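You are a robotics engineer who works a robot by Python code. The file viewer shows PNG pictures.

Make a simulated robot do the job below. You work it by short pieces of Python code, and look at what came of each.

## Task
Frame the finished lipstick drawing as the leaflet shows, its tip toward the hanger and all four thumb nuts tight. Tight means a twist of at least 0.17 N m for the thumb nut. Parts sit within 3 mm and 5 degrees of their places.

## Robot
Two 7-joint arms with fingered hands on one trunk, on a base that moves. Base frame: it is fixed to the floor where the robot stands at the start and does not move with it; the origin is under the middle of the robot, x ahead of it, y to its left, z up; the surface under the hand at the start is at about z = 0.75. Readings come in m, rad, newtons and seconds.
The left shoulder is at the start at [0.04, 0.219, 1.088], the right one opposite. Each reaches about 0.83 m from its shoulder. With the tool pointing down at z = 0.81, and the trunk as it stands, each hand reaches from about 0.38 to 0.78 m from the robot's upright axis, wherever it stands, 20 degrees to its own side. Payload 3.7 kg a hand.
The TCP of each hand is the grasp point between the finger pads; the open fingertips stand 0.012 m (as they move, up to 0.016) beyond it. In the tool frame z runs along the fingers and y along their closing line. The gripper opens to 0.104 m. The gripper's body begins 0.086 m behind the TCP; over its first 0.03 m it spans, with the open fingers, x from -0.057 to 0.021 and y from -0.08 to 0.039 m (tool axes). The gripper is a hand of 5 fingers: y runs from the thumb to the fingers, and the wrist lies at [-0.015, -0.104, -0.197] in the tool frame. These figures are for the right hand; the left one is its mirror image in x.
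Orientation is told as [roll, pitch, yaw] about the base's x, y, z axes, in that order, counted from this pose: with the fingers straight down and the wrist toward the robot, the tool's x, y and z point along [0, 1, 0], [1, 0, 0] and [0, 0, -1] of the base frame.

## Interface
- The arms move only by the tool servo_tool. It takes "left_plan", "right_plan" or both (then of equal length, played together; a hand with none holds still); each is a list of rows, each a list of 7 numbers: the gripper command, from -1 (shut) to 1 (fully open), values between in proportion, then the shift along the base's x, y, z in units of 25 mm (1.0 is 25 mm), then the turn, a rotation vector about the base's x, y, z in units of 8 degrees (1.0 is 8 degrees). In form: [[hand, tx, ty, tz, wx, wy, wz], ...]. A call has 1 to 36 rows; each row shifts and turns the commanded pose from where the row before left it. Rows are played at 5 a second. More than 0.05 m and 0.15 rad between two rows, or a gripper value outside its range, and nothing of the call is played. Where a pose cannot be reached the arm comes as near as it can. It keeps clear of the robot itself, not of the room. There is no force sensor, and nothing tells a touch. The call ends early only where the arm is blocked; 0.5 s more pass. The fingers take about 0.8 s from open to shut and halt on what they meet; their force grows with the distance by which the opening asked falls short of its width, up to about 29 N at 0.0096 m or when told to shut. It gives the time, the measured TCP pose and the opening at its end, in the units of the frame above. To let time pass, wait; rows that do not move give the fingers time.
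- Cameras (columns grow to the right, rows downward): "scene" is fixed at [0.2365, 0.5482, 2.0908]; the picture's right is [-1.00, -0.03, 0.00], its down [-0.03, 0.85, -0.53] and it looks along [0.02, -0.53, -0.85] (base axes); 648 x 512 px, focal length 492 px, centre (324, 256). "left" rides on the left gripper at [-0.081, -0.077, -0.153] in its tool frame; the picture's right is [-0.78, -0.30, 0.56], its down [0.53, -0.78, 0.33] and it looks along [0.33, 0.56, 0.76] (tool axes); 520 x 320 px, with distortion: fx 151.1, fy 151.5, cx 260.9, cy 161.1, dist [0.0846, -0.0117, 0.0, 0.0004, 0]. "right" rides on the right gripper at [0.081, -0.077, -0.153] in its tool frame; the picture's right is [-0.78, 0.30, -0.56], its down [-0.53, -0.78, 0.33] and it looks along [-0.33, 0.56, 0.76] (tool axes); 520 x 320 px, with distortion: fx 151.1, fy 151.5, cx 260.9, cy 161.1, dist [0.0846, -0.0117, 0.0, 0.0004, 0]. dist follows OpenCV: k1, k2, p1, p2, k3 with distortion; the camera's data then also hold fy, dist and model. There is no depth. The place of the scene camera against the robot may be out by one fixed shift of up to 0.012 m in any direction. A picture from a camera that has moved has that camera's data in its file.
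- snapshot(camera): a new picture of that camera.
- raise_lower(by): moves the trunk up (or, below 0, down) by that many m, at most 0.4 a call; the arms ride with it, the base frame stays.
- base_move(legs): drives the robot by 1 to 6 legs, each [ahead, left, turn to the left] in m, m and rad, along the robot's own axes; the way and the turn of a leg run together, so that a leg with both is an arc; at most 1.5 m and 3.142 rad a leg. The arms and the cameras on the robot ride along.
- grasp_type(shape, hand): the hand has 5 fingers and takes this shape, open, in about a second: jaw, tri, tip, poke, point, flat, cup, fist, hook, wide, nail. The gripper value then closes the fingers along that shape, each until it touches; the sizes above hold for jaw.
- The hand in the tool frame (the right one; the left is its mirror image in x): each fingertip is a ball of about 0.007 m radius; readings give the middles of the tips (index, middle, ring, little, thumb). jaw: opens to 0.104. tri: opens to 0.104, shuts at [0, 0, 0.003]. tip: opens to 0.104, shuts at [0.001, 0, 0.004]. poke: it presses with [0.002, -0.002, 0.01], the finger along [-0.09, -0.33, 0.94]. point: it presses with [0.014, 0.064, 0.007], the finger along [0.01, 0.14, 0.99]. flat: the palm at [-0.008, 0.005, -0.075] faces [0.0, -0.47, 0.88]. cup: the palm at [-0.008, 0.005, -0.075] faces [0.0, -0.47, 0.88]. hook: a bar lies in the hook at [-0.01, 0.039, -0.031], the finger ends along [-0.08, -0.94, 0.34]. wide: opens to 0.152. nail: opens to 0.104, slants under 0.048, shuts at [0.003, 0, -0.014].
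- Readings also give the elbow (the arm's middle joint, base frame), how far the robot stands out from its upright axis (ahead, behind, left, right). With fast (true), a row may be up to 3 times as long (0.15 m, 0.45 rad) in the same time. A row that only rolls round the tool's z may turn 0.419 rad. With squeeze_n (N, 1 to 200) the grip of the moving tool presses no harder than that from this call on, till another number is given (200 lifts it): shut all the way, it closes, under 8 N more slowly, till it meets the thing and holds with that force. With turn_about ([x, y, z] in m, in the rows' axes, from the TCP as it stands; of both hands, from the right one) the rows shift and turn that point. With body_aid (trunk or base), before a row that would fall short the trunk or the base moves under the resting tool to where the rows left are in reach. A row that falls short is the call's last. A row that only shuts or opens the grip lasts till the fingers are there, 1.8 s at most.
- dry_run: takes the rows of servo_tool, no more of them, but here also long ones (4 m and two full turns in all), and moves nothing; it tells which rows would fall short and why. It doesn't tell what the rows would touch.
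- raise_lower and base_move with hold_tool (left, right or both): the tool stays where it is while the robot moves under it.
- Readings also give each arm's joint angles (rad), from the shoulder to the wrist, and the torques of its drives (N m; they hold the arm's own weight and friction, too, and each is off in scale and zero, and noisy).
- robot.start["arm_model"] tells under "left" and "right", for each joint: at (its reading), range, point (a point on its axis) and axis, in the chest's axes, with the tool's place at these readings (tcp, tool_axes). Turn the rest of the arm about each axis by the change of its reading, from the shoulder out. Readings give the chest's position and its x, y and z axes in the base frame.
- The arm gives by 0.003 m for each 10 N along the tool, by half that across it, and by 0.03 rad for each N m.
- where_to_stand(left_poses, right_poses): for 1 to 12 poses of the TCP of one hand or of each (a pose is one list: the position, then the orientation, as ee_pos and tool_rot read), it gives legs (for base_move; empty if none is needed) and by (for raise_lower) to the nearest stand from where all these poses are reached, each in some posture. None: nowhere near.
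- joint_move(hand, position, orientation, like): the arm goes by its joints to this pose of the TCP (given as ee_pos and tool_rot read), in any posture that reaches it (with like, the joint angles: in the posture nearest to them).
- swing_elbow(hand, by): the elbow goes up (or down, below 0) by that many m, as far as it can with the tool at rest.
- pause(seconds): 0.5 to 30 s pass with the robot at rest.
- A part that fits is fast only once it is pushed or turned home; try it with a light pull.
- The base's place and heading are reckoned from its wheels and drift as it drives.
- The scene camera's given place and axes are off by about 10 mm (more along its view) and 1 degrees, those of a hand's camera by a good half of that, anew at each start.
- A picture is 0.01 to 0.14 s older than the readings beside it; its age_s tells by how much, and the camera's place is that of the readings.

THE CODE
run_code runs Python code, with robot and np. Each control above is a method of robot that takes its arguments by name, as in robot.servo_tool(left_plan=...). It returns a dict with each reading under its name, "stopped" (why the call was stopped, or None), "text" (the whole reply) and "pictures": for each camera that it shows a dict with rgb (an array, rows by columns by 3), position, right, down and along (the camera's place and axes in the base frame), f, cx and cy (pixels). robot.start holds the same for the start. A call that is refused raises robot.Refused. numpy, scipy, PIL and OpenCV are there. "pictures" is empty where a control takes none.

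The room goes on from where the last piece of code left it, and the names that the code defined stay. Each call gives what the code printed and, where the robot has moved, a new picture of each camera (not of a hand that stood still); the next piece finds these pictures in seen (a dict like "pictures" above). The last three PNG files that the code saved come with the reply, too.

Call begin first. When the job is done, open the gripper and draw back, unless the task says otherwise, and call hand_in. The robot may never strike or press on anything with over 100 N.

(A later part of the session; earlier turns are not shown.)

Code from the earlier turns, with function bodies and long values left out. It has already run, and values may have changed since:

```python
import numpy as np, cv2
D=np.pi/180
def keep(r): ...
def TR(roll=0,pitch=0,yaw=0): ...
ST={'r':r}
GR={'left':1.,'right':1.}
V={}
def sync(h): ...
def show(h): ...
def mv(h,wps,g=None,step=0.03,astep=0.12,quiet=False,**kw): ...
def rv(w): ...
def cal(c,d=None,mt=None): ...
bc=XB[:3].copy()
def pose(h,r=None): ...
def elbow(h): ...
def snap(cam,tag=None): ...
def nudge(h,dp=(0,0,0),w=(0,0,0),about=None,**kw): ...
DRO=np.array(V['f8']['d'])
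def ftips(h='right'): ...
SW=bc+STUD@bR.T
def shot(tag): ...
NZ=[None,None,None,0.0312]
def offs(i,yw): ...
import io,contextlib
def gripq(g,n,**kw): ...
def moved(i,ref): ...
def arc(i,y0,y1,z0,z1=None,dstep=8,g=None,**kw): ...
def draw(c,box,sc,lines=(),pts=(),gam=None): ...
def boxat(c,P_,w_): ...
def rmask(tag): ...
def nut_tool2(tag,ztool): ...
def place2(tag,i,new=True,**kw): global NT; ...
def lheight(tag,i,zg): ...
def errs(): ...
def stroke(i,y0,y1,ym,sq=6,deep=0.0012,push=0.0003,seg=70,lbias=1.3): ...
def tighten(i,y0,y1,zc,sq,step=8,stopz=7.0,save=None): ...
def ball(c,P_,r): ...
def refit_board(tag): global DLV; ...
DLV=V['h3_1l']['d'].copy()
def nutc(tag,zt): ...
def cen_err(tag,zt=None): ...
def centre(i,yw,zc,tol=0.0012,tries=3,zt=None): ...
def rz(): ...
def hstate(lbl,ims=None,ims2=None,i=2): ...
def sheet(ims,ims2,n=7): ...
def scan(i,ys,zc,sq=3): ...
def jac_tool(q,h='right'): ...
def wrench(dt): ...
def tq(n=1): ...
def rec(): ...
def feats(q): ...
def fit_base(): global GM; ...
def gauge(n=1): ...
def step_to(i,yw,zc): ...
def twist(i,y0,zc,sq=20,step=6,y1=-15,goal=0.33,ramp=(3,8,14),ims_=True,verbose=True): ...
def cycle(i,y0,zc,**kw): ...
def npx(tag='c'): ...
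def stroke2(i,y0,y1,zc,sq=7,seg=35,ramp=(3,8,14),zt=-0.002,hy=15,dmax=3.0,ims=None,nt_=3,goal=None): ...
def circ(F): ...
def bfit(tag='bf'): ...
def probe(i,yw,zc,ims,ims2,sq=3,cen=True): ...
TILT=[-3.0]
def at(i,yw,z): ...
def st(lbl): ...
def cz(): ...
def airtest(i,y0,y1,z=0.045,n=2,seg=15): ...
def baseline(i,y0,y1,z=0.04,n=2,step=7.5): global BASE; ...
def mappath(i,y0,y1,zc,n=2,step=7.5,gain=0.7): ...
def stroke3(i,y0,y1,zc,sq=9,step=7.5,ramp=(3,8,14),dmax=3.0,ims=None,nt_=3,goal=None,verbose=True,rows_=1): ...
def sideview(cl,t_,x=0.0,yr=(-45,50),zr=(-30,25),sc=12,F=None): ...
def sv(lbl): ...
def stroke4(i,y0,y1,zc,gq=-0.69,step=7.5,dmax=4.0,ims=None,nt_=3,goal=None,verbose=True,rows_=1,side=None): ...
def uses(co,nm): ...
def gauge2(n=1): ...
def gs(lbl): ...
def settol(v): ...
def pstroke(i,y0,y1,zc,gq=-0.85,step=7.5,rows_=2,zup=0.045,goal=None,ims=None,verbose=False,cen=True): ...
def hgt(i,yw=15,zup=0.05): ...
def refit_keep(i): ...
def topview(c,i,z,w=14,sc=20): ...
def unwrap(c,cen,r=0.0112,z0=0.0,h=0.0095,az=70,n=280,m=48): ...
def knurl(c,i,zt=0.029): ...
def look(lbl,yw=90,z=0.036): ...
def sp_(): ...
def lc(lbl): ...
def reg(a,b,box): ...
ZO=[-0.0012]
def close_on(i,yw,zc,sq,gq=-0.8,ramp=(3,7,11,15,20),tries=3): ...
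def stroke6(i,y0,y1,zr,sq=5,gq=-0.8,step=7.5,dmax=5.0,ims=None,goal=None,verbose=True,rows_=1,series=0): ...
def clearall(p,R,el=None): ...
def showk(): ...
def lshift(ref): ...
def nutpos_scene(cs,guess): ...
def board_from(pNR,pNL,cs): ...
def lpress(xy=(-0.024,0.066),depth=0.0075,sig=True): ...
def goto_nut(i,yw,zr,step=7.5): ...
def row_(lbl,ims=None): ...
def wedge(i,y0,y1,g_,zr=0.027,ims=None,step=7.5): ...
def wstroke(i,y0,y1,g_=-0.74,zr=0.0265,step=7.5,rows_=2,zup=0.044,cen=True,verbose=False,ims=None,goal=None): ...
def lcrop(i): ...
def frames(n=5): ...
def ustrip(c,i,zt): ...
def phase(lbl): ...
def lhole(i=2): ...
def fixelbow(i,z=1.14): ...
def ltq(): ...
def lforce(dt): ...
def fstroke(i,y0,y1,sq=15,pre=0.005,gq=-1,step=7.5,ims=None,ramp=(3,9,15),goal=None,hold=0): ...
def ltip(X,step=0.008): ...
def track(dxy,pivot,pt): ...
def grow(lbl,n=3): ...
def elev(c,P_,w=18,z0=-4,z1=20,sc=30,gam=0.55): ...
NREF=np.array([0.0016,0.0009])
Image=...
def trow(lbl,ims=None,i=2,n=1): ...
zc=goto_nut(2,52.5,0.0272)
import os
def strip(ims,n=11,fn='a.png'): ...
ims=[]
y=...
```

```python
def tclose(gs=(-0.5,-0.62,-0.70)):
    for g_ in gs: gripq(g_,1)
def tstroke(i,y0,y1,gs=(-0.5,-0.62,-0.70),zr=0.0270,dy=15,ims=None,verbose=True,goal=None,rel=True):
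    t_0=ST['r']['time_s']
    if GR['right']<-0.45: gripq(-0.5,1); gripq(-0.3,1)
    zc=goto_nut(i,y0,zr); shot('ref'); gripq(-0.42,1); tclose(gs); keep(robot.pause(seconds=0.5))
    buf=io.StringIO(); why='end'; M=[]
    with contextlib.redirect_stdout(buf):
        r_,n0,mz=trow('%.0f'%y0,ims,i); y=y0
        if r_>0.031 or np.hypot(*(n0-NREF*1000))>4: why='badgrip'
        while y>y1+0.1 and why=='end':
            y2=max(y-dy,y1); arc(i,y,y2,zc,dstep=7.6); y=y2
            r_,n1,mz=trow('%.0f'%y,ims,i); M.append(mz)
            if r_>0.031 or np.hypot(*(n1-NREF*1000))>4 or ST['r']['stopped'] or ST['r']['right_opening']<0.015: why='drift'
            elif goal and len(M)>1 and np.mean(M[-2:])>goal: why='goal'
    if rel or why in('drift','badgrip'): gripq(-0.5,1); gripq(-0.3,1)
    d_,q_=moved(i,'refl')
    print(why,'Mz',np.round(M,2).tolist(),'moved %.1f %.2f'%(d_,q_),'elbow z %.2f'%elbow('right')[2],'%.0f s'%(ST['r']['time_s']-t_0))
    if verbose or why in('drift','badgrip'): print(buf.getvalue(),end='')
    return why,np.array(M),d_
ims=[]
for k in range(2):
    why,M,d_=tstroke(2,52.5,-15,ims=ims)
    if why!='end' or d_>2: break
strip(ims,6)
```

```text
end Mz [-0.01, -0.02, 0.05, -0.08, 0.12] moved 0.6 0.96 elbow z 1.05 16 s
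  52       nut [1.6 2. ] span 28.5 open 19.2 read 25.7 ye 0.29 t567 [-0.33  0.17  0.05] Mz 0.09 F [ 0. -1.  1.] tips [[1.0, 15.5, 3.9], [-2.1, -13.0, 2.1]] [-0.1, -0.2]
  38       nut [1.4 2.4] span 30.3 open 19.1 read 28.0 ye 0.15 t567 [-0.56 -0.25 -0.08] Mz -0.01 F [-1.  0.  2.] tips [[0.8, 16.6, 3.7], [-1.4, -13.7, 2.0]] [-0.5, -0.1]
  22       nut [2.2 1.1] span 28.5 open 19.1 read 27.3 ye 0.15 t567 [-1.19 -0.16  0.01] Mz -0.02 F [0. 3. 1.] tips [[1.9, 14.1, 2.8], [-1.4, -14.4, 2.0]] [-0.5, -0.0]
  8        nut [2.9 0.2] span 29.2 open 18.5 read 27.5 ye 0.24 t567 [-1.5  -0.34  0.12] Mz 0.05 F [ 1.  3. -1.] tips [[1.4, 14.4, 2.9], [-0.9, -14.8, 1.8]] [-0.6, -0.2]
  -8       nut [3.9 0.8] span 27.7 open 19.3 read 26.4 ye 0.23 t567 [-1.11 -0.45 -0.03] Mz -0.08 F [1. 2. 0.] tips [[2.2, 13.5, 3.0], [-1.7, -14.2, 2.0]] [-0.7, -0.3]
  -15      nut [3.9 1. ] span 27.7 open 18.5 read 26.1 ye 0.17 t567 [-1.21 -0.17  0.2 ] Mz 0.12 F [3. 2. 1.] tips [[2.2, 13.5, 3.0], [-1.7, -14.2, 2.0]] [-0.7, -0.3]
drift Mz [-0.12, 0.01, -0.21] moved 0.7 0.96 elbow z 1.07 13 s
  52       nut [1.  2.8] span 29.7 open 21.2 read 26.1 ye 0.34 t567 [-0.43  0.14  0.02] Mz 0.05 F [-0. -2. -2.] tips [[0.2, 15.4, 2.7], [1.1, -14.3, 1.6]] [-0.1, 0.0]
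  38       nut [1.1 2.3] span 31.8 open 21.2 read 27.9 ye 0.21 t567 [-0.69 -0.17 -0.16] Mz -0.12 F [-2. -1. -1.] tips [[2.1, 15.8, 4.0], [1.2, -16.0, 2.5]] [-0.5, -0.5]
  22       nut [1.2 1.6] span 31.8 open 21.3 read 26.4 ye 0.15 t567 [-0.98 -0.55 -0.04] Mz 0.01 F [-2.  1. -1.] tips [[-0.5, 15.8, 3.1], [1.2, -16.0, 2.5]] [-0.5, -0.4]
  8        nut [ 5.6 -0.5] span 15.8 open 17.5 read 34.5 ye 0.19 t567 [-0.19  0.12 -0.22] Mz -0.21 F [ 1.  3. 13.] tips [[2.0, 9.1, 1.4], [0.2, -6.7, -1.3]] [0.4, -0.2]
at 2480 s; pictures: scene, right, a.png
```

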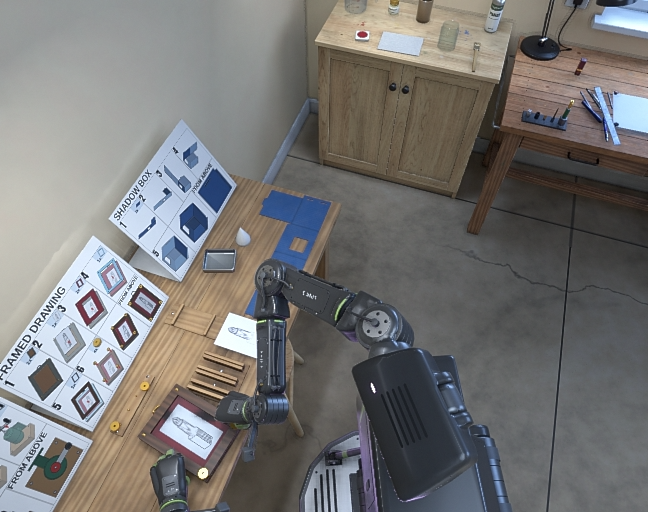

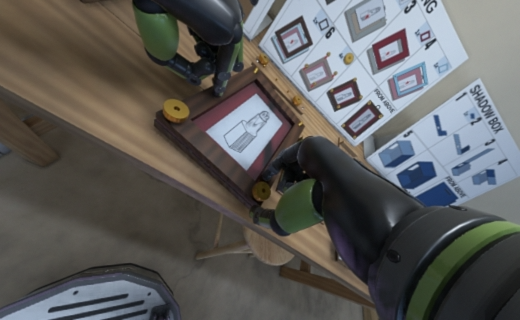

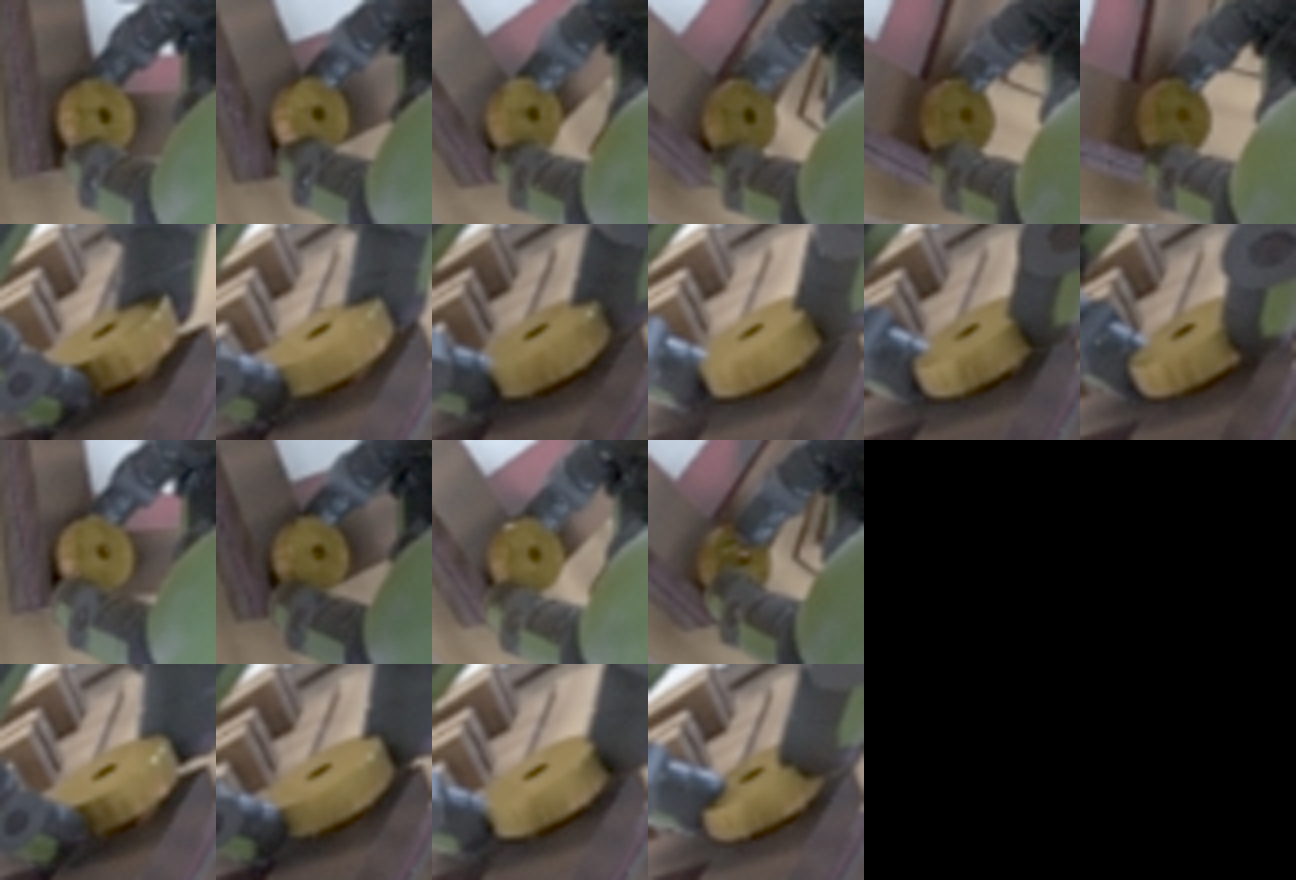

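```python
def tmeas(i,y0,dy=4,nst=7,gs=(-0.5,-0.58,-0.66,-0.74,-0.80),zr=0.0260,n=6,ims=None,rel=True,push=0.0):
    if GR['right']<-0.45: gripq(-0.5,1); gripq(-0.3,1)
    zc=goto_nut(i,y0,zr); shot('ref'); trow('open',ims,i,n); gripq(-0.42,1); tclose(gs); 
    if push: zc-=push; step_to(i,y0,zc)
    keep(robot.pause(seconds=0.5))
    r_,n0,mz=trow('%.0f'%y0,ims,i,n); y=y0; why='end'; M=[]
    if r_>0.031 or np.hypot(*(n0-NREF*1000))>4: why='badgrip'
    for k in range(nst):
        if why!='end': break
        y-=dy; step_to(i,y,zc); r_,n1,mz=trow('%.0f'%y,ims,i,n); M.append(mz)
        if r_>0.0295 or np.hypot(*(n1-n0))>3 or ST['r']['stopped'] or ST['r']['right_opening']<0.015: why='drift'
    if rel or why!='end':
        gripq(-0.5,1); gripq(-0.3,1); trow('open',ims,i,n)
    print(why,np.round(M,2)); return why,M
ims=[]; tmeas(2,30,ims=ims); strip(ims,5)
```

```text
open     nut [1.  2.5] span 52.7 open 35.2 read 26.9 ye -0.02 t567 [-0.8   0.02 -0.01] Mz -0.01 F [0. 0. 1.] tips [[0.1, 26.3, 4.0], [-0.2, -26.4, 2.6]] [-0.6, 0.5]
  30       nut [0.6 3.5] span 31.0 open 18.3 read 26.5 ye -0.01 t567 [-0.57 -0.38 -0.03] Mz 0.02 F [-1. -1.  1.] tips [[0.5, 16.4, 3.5], [-0.1, -14.6, 2.2]] [-1.6, -1.6]
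  26       nut [0.7 2.8] span 31.3 open 18.1 read 26.6 ye 0.26 t567 [-0.86 -0.42 -0.04] Mz 0.00 F [-2.  1.  1.] tips [[1.1, 15.7, 4.1], [-0.7, -15.6, 2.1]] [-1.6, -1.5]
  22       nut [1.1 2.6] span 30.9 open 18.1 read 27.1 ye 0.12 t567 [-0.98 -0.53  0.  ] Mz 0.03 F [-2.  2.  2.] tips [[1.1, 15.7, 4.1], [0.2, -15.2, 2.9]] [-1.6, -1.6]
  18       nut [1.3 3. ] span 30.9 open 18.1 read 27.0 ye 0.06 t567 [-0.36 -0.39 -0.12] Mz 0.04 F [-1. -0.  2.] tips [[1.1, 15.7, 4.1], [0.2, -15.2, 2.9]] [-2.0, -1.5]
STOPPED: stopped (right hand): the arm was blocked; the commanded pose is now the measured one
  14       nut [ 13.8 -13.5] span 23.3 open 10.7 read 41.3 ye 0.11 t567 [1.08 1.55 0.07] Mz 0.04 F [ 2. -2.  7.] tips [[1.1, 12.9, 4.1], [0.2, -10.4, 2.2]] [1.8, -0.6]
  open     nut [ 5.2 -5.9] span 52.4 open 35.4 read 35.3 ye 0.22 t567 [-0.7  -0.14 -0.03] Mz 0.03 F [0. 0. 1.] tips [[-0.2, 26.2, 4.0], [0.4, -26.2, 3.6]] [1.8, -1.9]
drift [0.   0.03 0.04 0.04]
at 2510 s; pictures: scene, right, a.png
```

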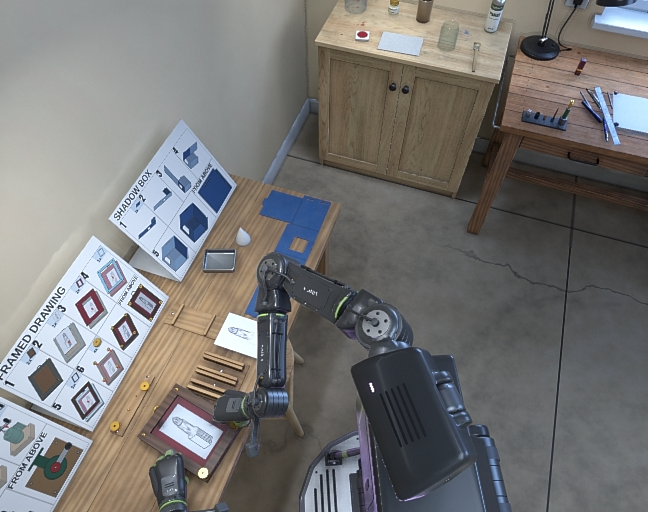

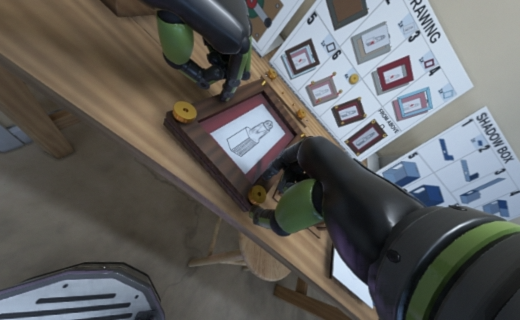

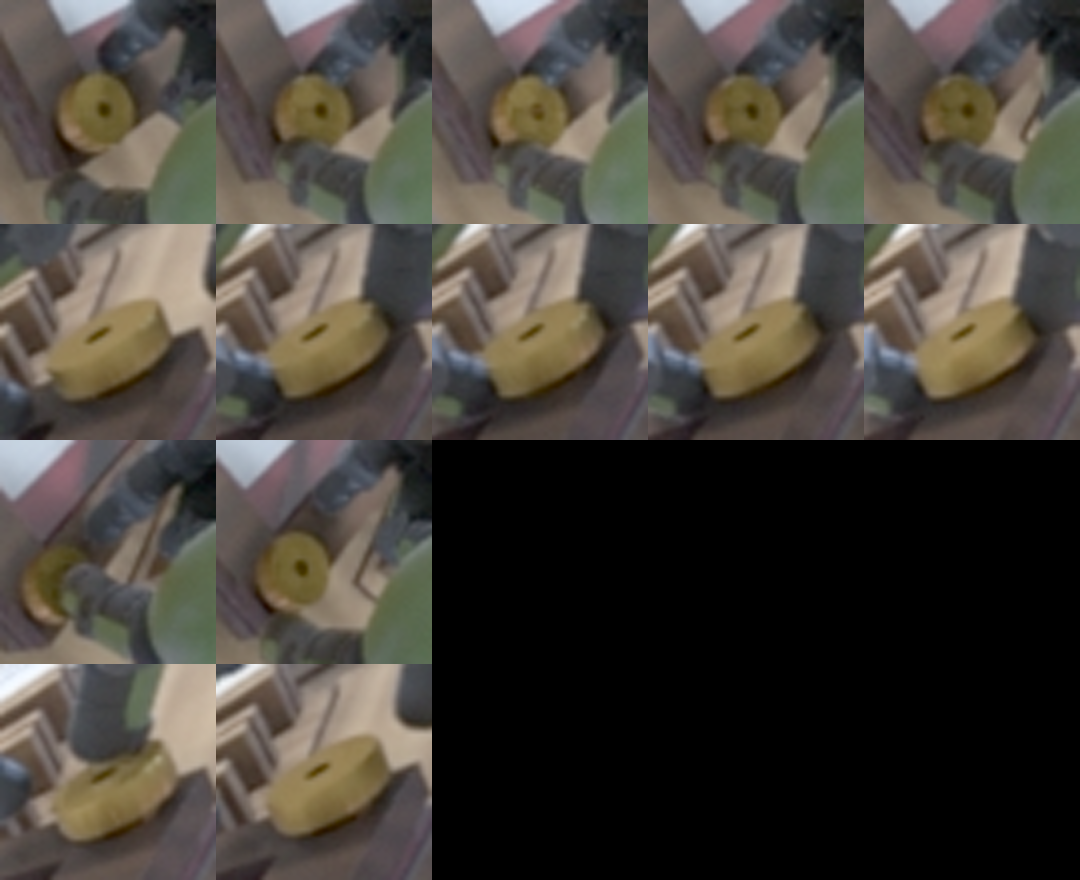

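```python
sync('left'); sync('right'); show('left'); show('right')
nudge('right',(0,0,0.03),step=0.006)
keep(robot.grasp_type(shape='nail',hand='right')); GR['right']=1
ims=[]
for g_ in (0.0,-0.2,-0.35,-0.5,-0.57,-0.7,-0.8):
    gripq(g_,2,squeeze_n=30); keep(robot.pause(seconds=0.5))
    print(g_,'open %.1f'%(1000*ST['r']['right_opening']),np.round(ftips()*1000,1).tolist())
    snap('left','w'); V['w']['d']=DLV.copy(); cl=cal('w'); snap('right','c'); V['c']['d']=DRO.copy()
    ims.append(np.vstack([draw(cal('c'),(228,150,300,222),4),draw(cl,boxat(cl,pose('right')[0]+[0,0,0.012],36),4)]))
strip(ims,4)
```

```text
left p [0.43   0.5229 0.7897] rpy [  2.9 -29.3 -49.2] err [0. 0. 0. 0. 0. 0.] open 0.0002 q [ 0.93  0.31 -1.4   1.13  2.23 -0.44 -1.4 ] t 2510.0
right p [0.3487 0.3916 0.8014] rpy [-0.2 -2.2 14.2] err [0. 0. 0. 0. 0. 0.] open 0.0354 q [ 1.14  0.79 -1.83  2.19  0.3  -1.49  1.87] t 2510.0
0.0 open 51.1 [[-0.1, 32.6, -10.7], [-8.9, -3.9, -47.2], [-25.2, -7.9, -55.3], [-36.1, -8.4, -62.2], [0.9, -33.8, -11.4]]
-0.2 open 41.7 [[1.0, 29.0, -13.3], [-8.9, -3.9, -47.2], [-24.1, -6.9, -54.8], [-36.7, -8.4, -61.3], [0.5, -27.7, -14.6]]
-0.35 open 33.4 [[1.8, 23.8, -13.1], [-8.9, -3.9, -47.2], [-25.3, -7.5, -55.3], [-35.0, -8.6, -61.7], [2.3, -24.6, -15.1]]
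-0.5 open 25.9 [[2.7, 20.4, -14.2], [-8.9, -3.9, -47.2], [-25.3, -7.5, -55.3], [-36.4, -8.3, -62.0], [2.0, -21.3, -14.4]]
-0.57 open 22.1 [[3.5, 19.1, -13.8], [-8.9, -3.9, -47.2], [-25.3, -7.5, -55.3], [-35.9, -6.8, -61.5], [1.6, -19.2, -15.0]]
-0.7 open 15.5 [[2.9, 15.7, -13.8], [-9.0, -3.9, -47.2], [-25.2, -6.4, -55.1], [-35.4, -8.4, -61.0], [2.2, -16.6, -15.6]]
-0.8 open 10.1 [[4.0, 13.0, -14.4], [-8.5, -4.4, -46.6], [-25.2, -6.4, -55.1], [-37.1, -7.6, -61.7], [1.6, -13.3, -15.7]]
at 2524 s; pictures: scene, right, a.png
```

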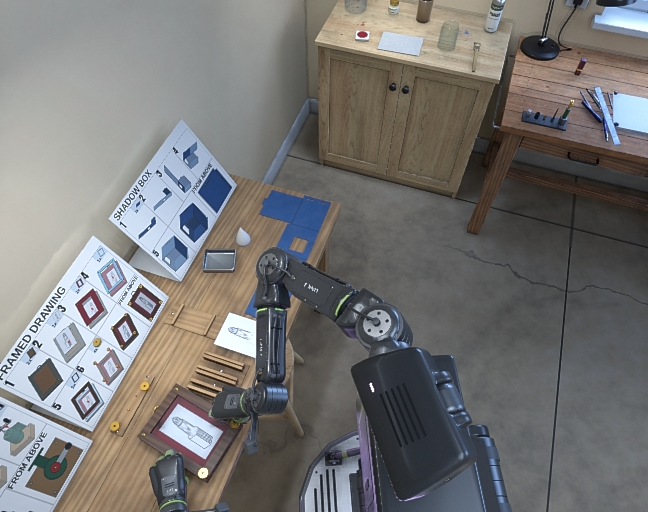

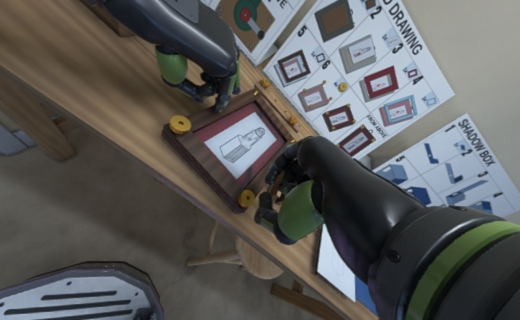

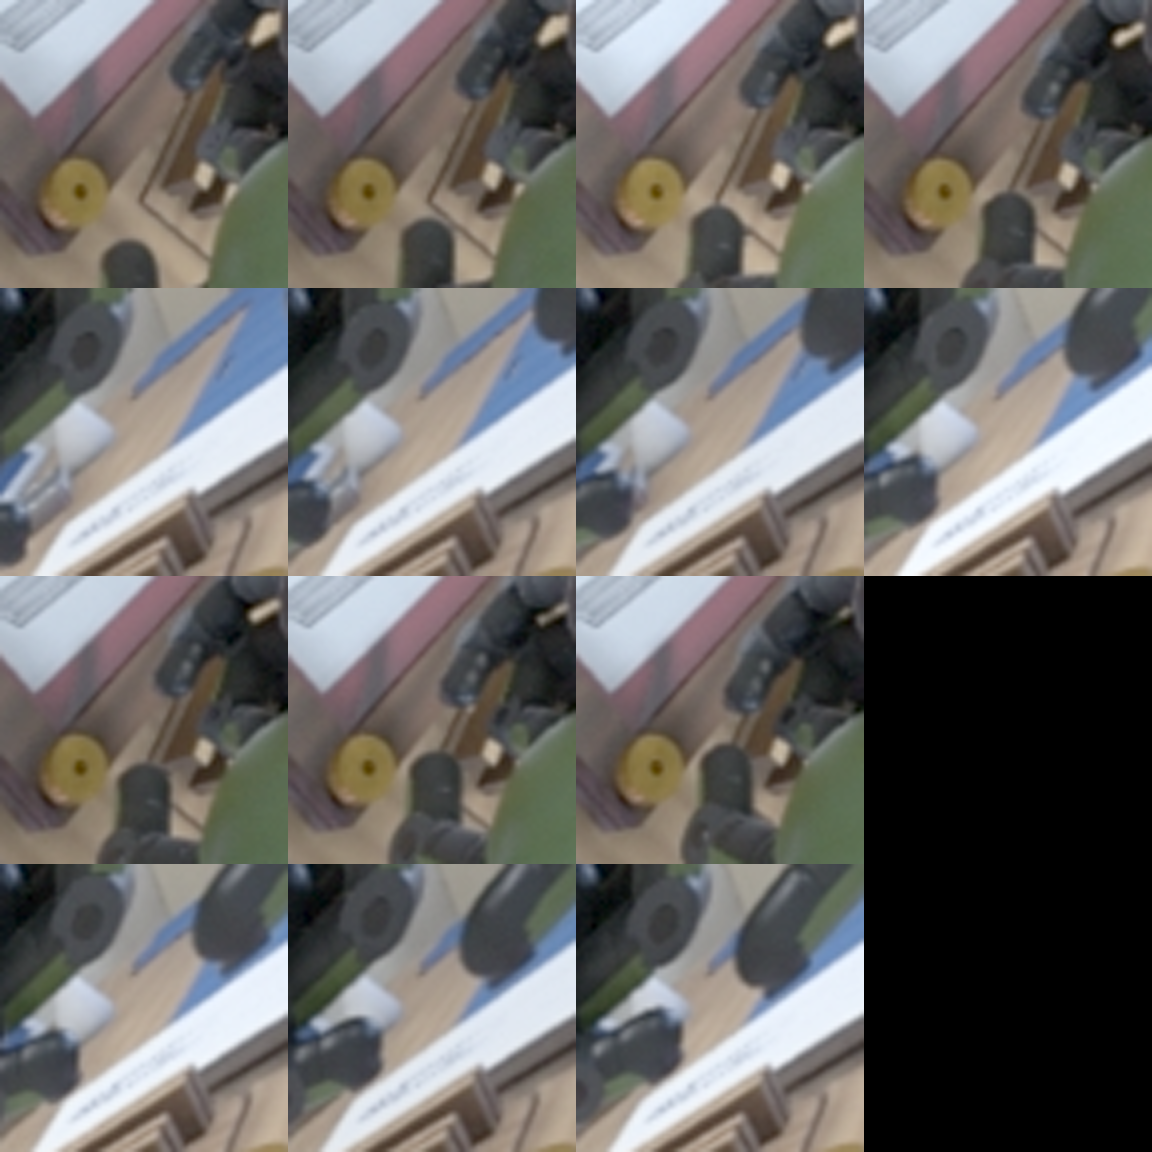

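```python
SH=dict(z=0.0,d=np.zeros(2))
if 'nutc0' not in globals(): nutc0=nutc
def at(i,yw,z):
    R=TR(0,0,yw)@rv(np.array([TILT[0]*D,0,0])); return (np.r_[SW[i][:2]+offs(i,yw)-(R@np.r_[SH['d'],0])[:2],bc[2]+z+SH['z']],R)
def rz(): return pose('right')[0][2]-bc[2]-SH['z']
def nutc(tag,zt):
    nt,n_=nutc0(tag,zt+SH['z'])
    if nt is not None: nt=nt-np.r_[SH['d'],SH['z']]
    return nt,n_
SH['z']=-0.0180; SH['d']=np.array([0.0021,-0.0005])
gripq(-0.3,2)
nudge('left',(0,0,0.012),step=0.004); lpress(xy=(-0.024,0.066),depth=0.009)
fixelbow(2)
mv('right',[at(2,15,0.046)],step=0.006,quiet=True,g=-0.3); snap('right','c'); print(cen_err('c',0.046+ZO[0]-NZ[2]))
```

```text
l1 cmd z 801.7 err [ 0.8 -0.3 -2.1] tip on board [-22.8  67.8  26.9] tip in tool [-2.3  0.6  3.2] tq [13.3 -0.2  6.5  4.9  0.2  0.4  0.2]
[-1.4 -1.7 -6.9]
l2 cmd z 797.8 err [ 1.   0.9 -3.2] tip on board [-23.4  65.7  24.2] tip in tool [-2.3  0.6  3.2] tq [12.9 -0.8  7.4  4.4  0.2  0.2  0.1]
l4 cmd z 783.6 err [0.6 1.6 4.6] tip on board [-23.6  66.4  17. ] tip in tool [-2.3  0.6  3.2] tq [ 7.9  0.2  1.1  2.5 -0.6 -0.3  0. ]
   elbow [0.365 0.12  1.14 ] err [-0.9  1.8  0.2] [ 1.42  0.7  -2.16  2.19  0.38 -1.39  2.1 ] 1184.9
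(array([-0.0003, -0.0011]), np.int32(294))
at 2533 s; pictures: scene, right, a.png
```

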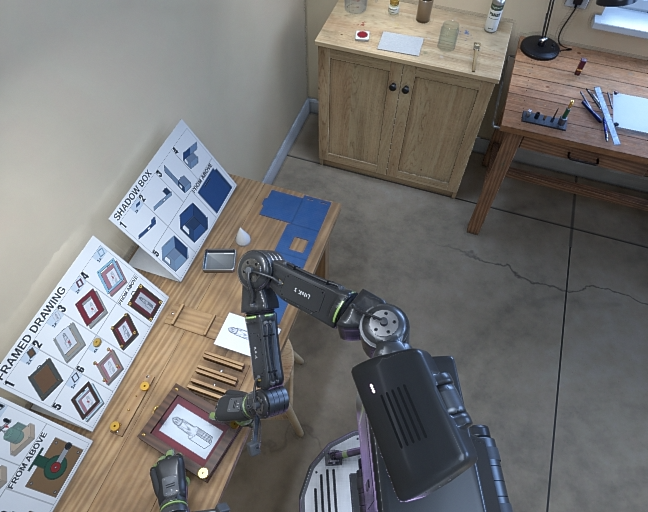

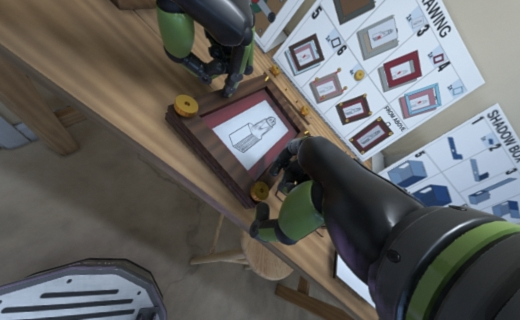

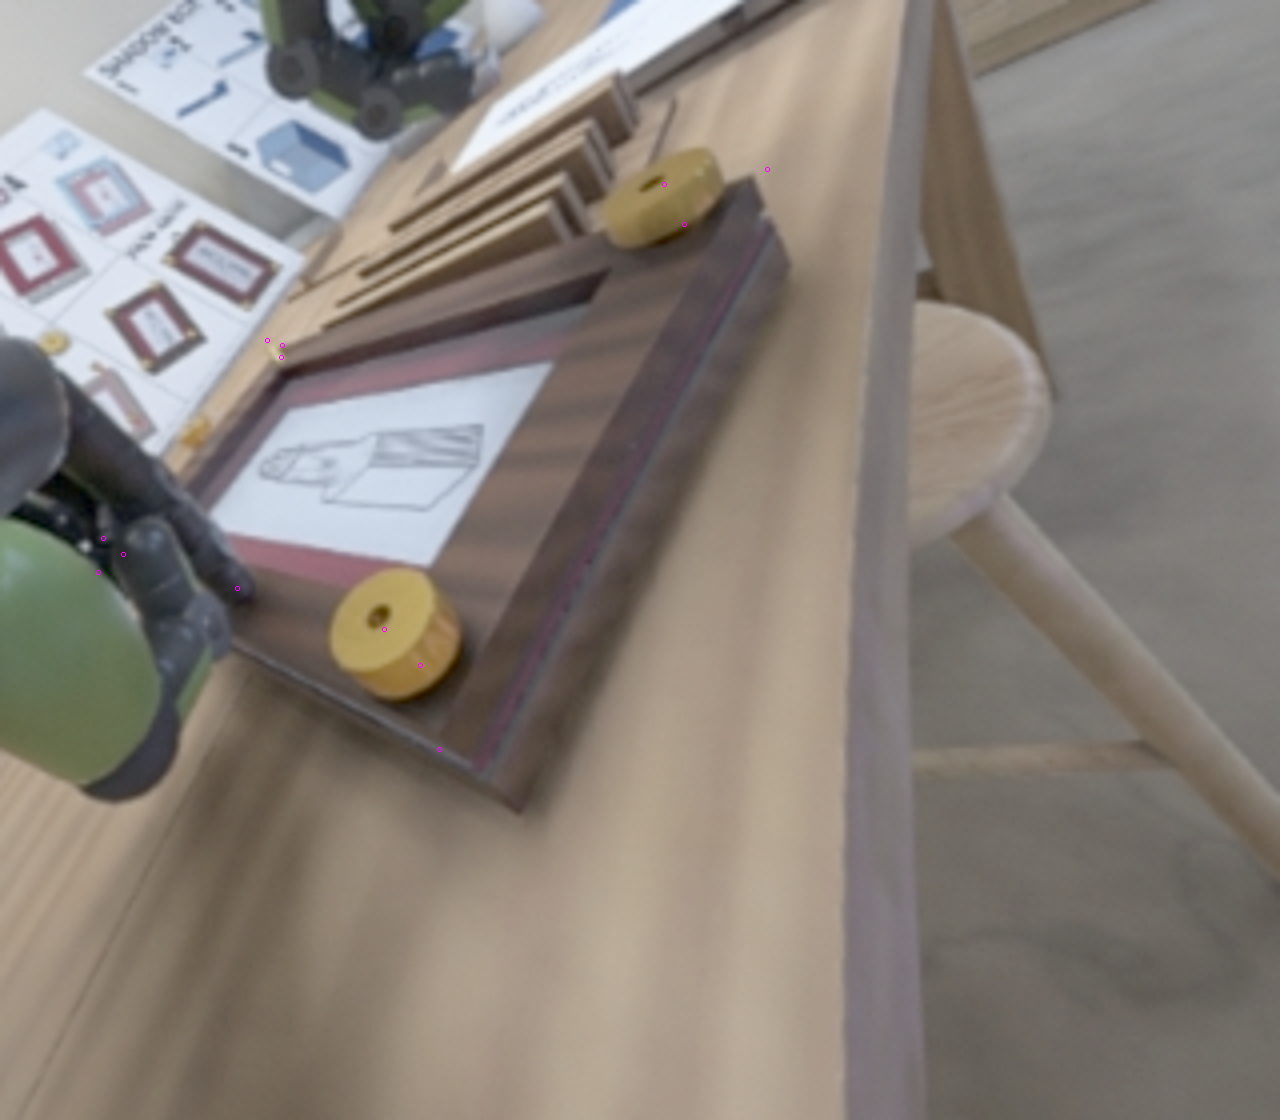

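```python
shot('ref'); ims=[]
for z in (0.036,0.032,0.029,0.027,0.0255,0.024):
    mv('right',[at(2,15,z)],step=0.004,quiet=True); trow('z%.1f'%(z*1000),ims,2,3); print('       ez %.1f'%errs()[0][2])
    if errs()[0][2]>3: break
strip(ims,6)
```

```text
z36.0    nut [ 7.5 -5. ] span 52.0 open 36.0 read 36.5 ye -0.26 t567 [-0.73 -0.3  -0.01] Mz -0.05 F [0. 1. 1.] tips [[1.8, 26.1, -13.1], [1.6, -25.9, -15.4]] [0.4, 0.1]
       ez 0.5
  z32.0    nut [ 5.6 -2.9] span 52.0 open 36.0 read 33.1 ye -0.31 t567 [-0.67 -0.36 -0.03] Mz -0.03 F [-0.  0.  0.] tips [[1.8, 26.1, -13.1], [1.6, -25.9, -15.4]] [0.4, 0.1]
       ez 1.1
  z29.0    nut [ 4.  -1.4] span 52.0 open 36.0 read 31.1 ye -0.31 t567 [-0.68 -0.41 -0.06] Mz 0.02 F [-0.  0.  0.] tips [[1.8, 26.1, -13.1], [1.6, -25.9, -15.4]] [0.4, 0.1]
       ez 2.1
  z27.0    nut [2.6 0.2] span 52.0 open 36.0 read 27.5 ye -0.31 t567 [-0.71 -0.32  0.08] Mz 0.09 F [ 0.  0. -0.] tips [[1.8, 26.1, -13.1], [1.6, -25.9, -15.4]] [0.4, 0.1]
       ez 0.5
  z25.5    nut [1.9 0.4] span 52.0 open 36.0 read 26.5 ye -0.31 t567 [-0.66 -0.37 -0.02] Mz 0.01 F [0. 0. 1.] tips [[1.8, 26.1, -13.1], [1.6, -25.9, -15.4]] [0.4, 0.1]
       ez 1.0
  z24.0    nut [1.5 0.5] span 51.5 open 36.7 read 25.4 ye -0.31 t567 [-0.42 -0.18 -0.05] Mz -0.04 F [ 0. -0.  3.] tips [[0.8, 25.6, -14.1], [1.6, -25.9, -15.4]] [0.0, 0.4]
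       ez 1.4
at 2542 s; pictures: scene, right, a.png
```

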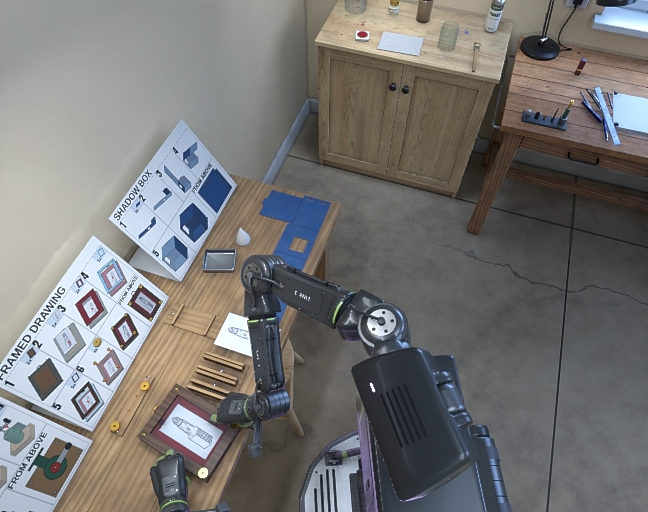

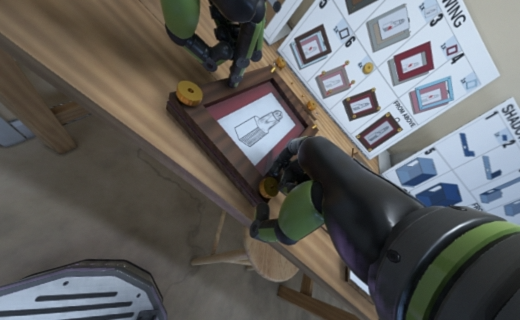

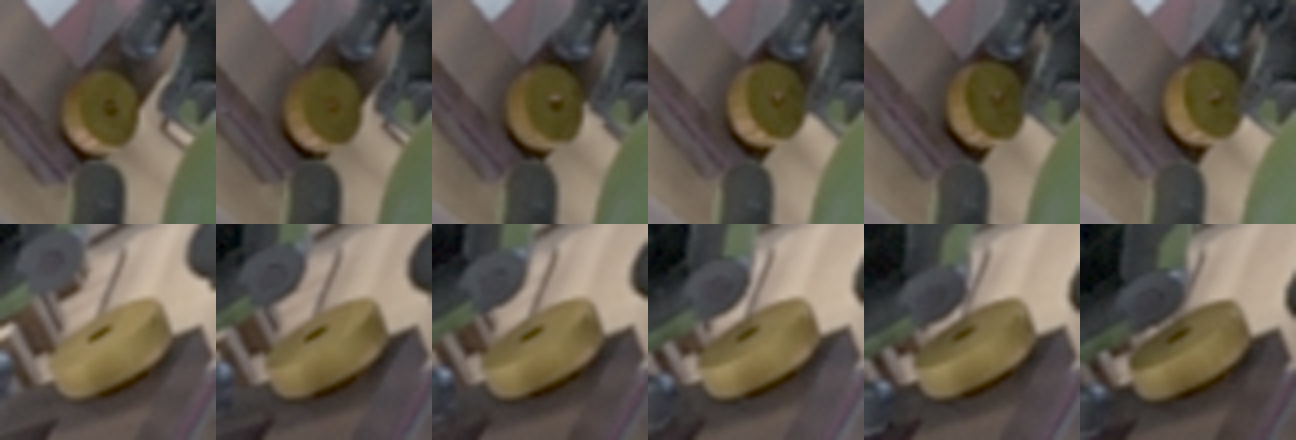

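```python
zc=goto_nut(2,30,0.0275); shot('ref'); ims=[]
r0,n0,_=trow('open',ims,2,3)
for g_ in (-0.42,-0.5,-0.57,-0.63,-0.69,-0.75):
    gripq(g_,1); r_,n1,mz=trow('%.2f'%g_,ims,2,3)
    if r_>0.031 or np.hypot(*(n1-n0))>3: print('drift'); break
strip(ims,7)
```

```text
open     nut [1.5 1. ] span 51.5 open 36.1 read 26.1 ye 0.11 t567 [-0.74 -0.16 -0.05] Mz -0.01 F [-0.  0.  0.] tips [[0.8, 25.6, -14.1], [1.6, -25.9, -15.4]] [-0.0, -0.0]
  -0.42    nut [1.4 1.2] span 43.9 open 29.5 read 26.1 ye 0.11 t567 [-0.76 -0.14 -0.05] Mz -0.02 F [0. 0. 1.] tips [[2.3, 21.2, -12.7], [2.5, -22.7, -15.1]] [-0.0, -0.0]
  -0.50    nut [1.6 1.4] span 40.4 open 26.0 read 26.0 ye -0.01 t567 [-0.69 -0.12 -0.05] Mz -0.04 F [ 0. -1.  0.] tips [[2.6, 19.6, -14.7], [2.1, -20.8, -15.3]] [-0.0, -0.1]
  -0.57    nut [1.9 1.7] span 37.5 open 23.1 read 26.1 ye 0.11 t567 [-0.57  0.04  0.08] Mz -0.03 F [ 1. -1.  1.] tips [[3.1, 18.4, -13.2], [2.1, -19.1, -14.7]] [-0.0, -0.1]
  -0.63    nut [1.1 3.2] span 33.5 open 19.4 read 25.0 ye 0.05 t567 [-0.5  -0.08 -0.07] Mz -0.03 F [-0. -1.  3.] tips [[3.1, 17.0, -13.9], [1.8, -16.5, -14.8]] [-0.7, -0.2]
  -0.69    nut [0.8 4. ] span 30.9 open 16.6 read 24.9 ye 0.05 t567 [-0.51 -0.22 -0.03] Mz 0.02 F [0. 0. 5.] tips [[2.6, 16.2, -14.2], [2.5, -14.7, -15.7]] [-0.3, -0.7]
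drift
at 2557 s; pictures: scene, right, a.png
```

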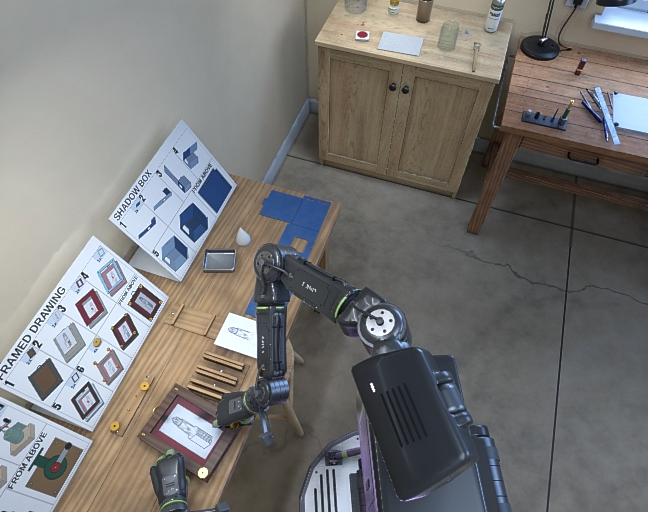

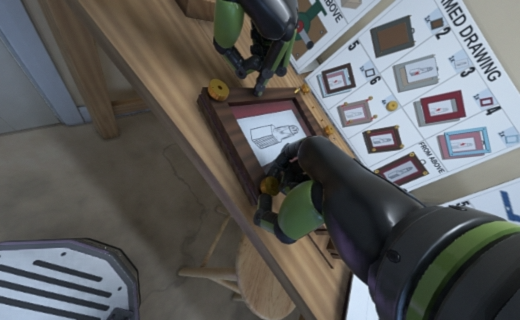

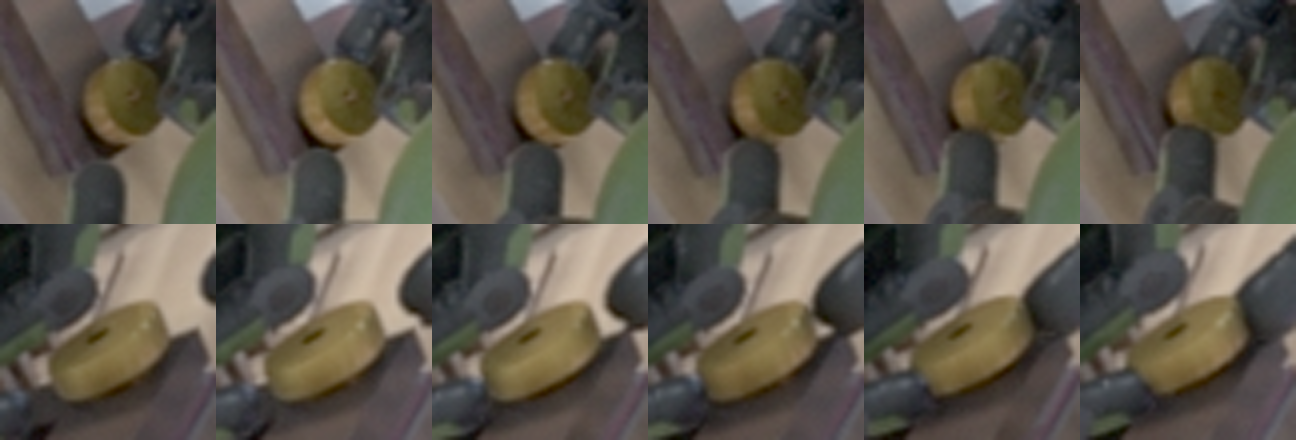

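```python
ims=[]; n0=n1
for g_ in (-0.75,-0.81,-0.87,-0.93):
    gripq(g_,1); r_,n1,mz=trow('%.2f'%g_,ims,2,3)
    if r_>0.029 or np.hypot(*(n1-n0))>3: print('drift'); break
strip(ims,7)
```

```text
-0.75    nut [-0.5  4.8] span 30.0 open 14.8 read 25.6 ye 0.05 t567 [-0.1  -0.28 -0.16] Mz -0.05 F [-0. -0.  4.] tips [[2.7, 15.3, -12.6], [2.1, -14.7, -15.3]] [-0.8, -0.8]
  -0.81    nut [-0.1  5.1] span 26.5 open 13.3 read 25.5 ye -0.01 t567 [-0.29  0.19  0.03] Mz -0.01 F [ 1. -0.  5.] tips [[3.4, 14.0, -13.7], [2.6, -12.5, -16.6]] [-1.4, -1.5]
  -0.87    nut [-0.3  6.5] span 25.6 open 13.0 read 24.7 ye -0.01 t567 [-0.2   0.37 -0.06] Mz -0.02 F [ 1. -1.  4.] tips [[2.6, 15.5, -14.1], [3.1, -10.1, -17.3]] [-0.9, -2.6]
  -0.93    nut [-1.1  5.9] span 28.8 open 14.7 read 25.8 ye 0.11 t567 [-0.36  0.02  0.02] Mz 0.01 F [1. 1. 5.] tips [[3.1, 15.2, -14.1], [0.6, -13.6, -16.5]] [-1.9, -2.2]
at 2564 s; pictures: scene, a.png
```

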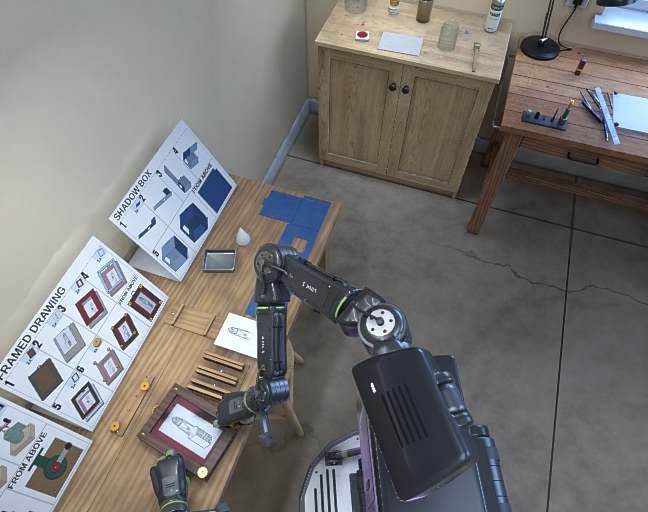

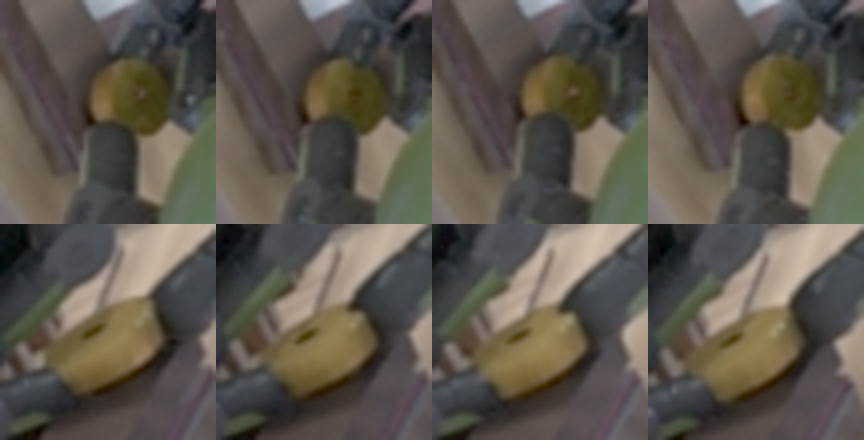

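```python
ims=[]; n0=n1; y=30
for k in range(8):
    y-=4; step_to(2,y,zc); r_,n1,mz=trow('%.0f'%y,ims,2,6)
    if r_>0.0285 or np.hypot(*(n1-n0))>3 or ST['r']['stopped'] or ST['r']['right_opening']<0.010: print('drift'); gripq(-0.5,1); gripq(-0.3,1); trow('open',ims,2,6); break
strip(ims,5)
```

```text
26       nut [0.1 6.3] span 23.1 open 12.8 read 27.0 ye -0.36 t567 [-0.21  0.46 -0.04] Mz -0.04 F [ 1. -2.  4.] tips [[2.6, 13.9, -14.4], [1.9, -9.2, -17.0]] [0.8, -3.8]
  22       nut [0.5 6.2] span 23.1 open 12.6 read 26.9 ye -0.15 t567 [-0.01  0.33 -0.13] Mz -0.02 F [ 1. -2.  5.] tips [[2.6, 13.9, -14.4], [1.9, -9.2, -17.0]] [0.7, -3.9]
  18       nut [0.4 6.3] span 23.1 open 12.4 read 26.5 ye -0.05 t567 [ 0.23  0.2  -0.02] Mz 0.03 F [ 0. -4.  3.] tips [[2.6, 13.9, -14.4], [1.9, -9.2, -17.0]] [0.7, -4.1]
  14       nut [1.2 5.8] span 23.1 open 12.6 read 27.1 ye -0.12 t567 [ 0.33  0.2  -0.04] Mz 0.02 F [-0. -4.  3.] tips [[2.6, 13.9, -14.4], [1.9, -9.2, -17.0]] [0.8, -4.1]
  10       nut [1.5 5.4] span 23.3 open 12.6 read 28.0 ye -0.13 t567 [ 0.38  0.28 -0.11] Mz -0.00 F [-0. -5.  3.] tips [[3.0, 14.1, -13.8], [1.9, -9.2, -17.0]] [1.0, -4.1]
  6        nut [3.1 4.8] span 23.3 open 12.5 read 28.2 ye -0.02 t567 [ 0.52  0.1  -0.09] Mz -0.00 F [-1. -5.  2.] tips [[3.0, 14.1, -13.8], [1.9, -9.2, -17.0]] [1.1, -4.2]
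drift
  open     nut [1.8 4.3] span 52.1 open 35.5 read 26.4 ye -0.08 t567 [-0.71 -0.24 -0.02] Mz 0.00 F [0. 0. 1.] tips [[1.9, 25.3, -13.4], [1.6, -26.8, -15.3]] [1.0, -4.2]
at 2588 s; pictures: scene, right, a.png
```

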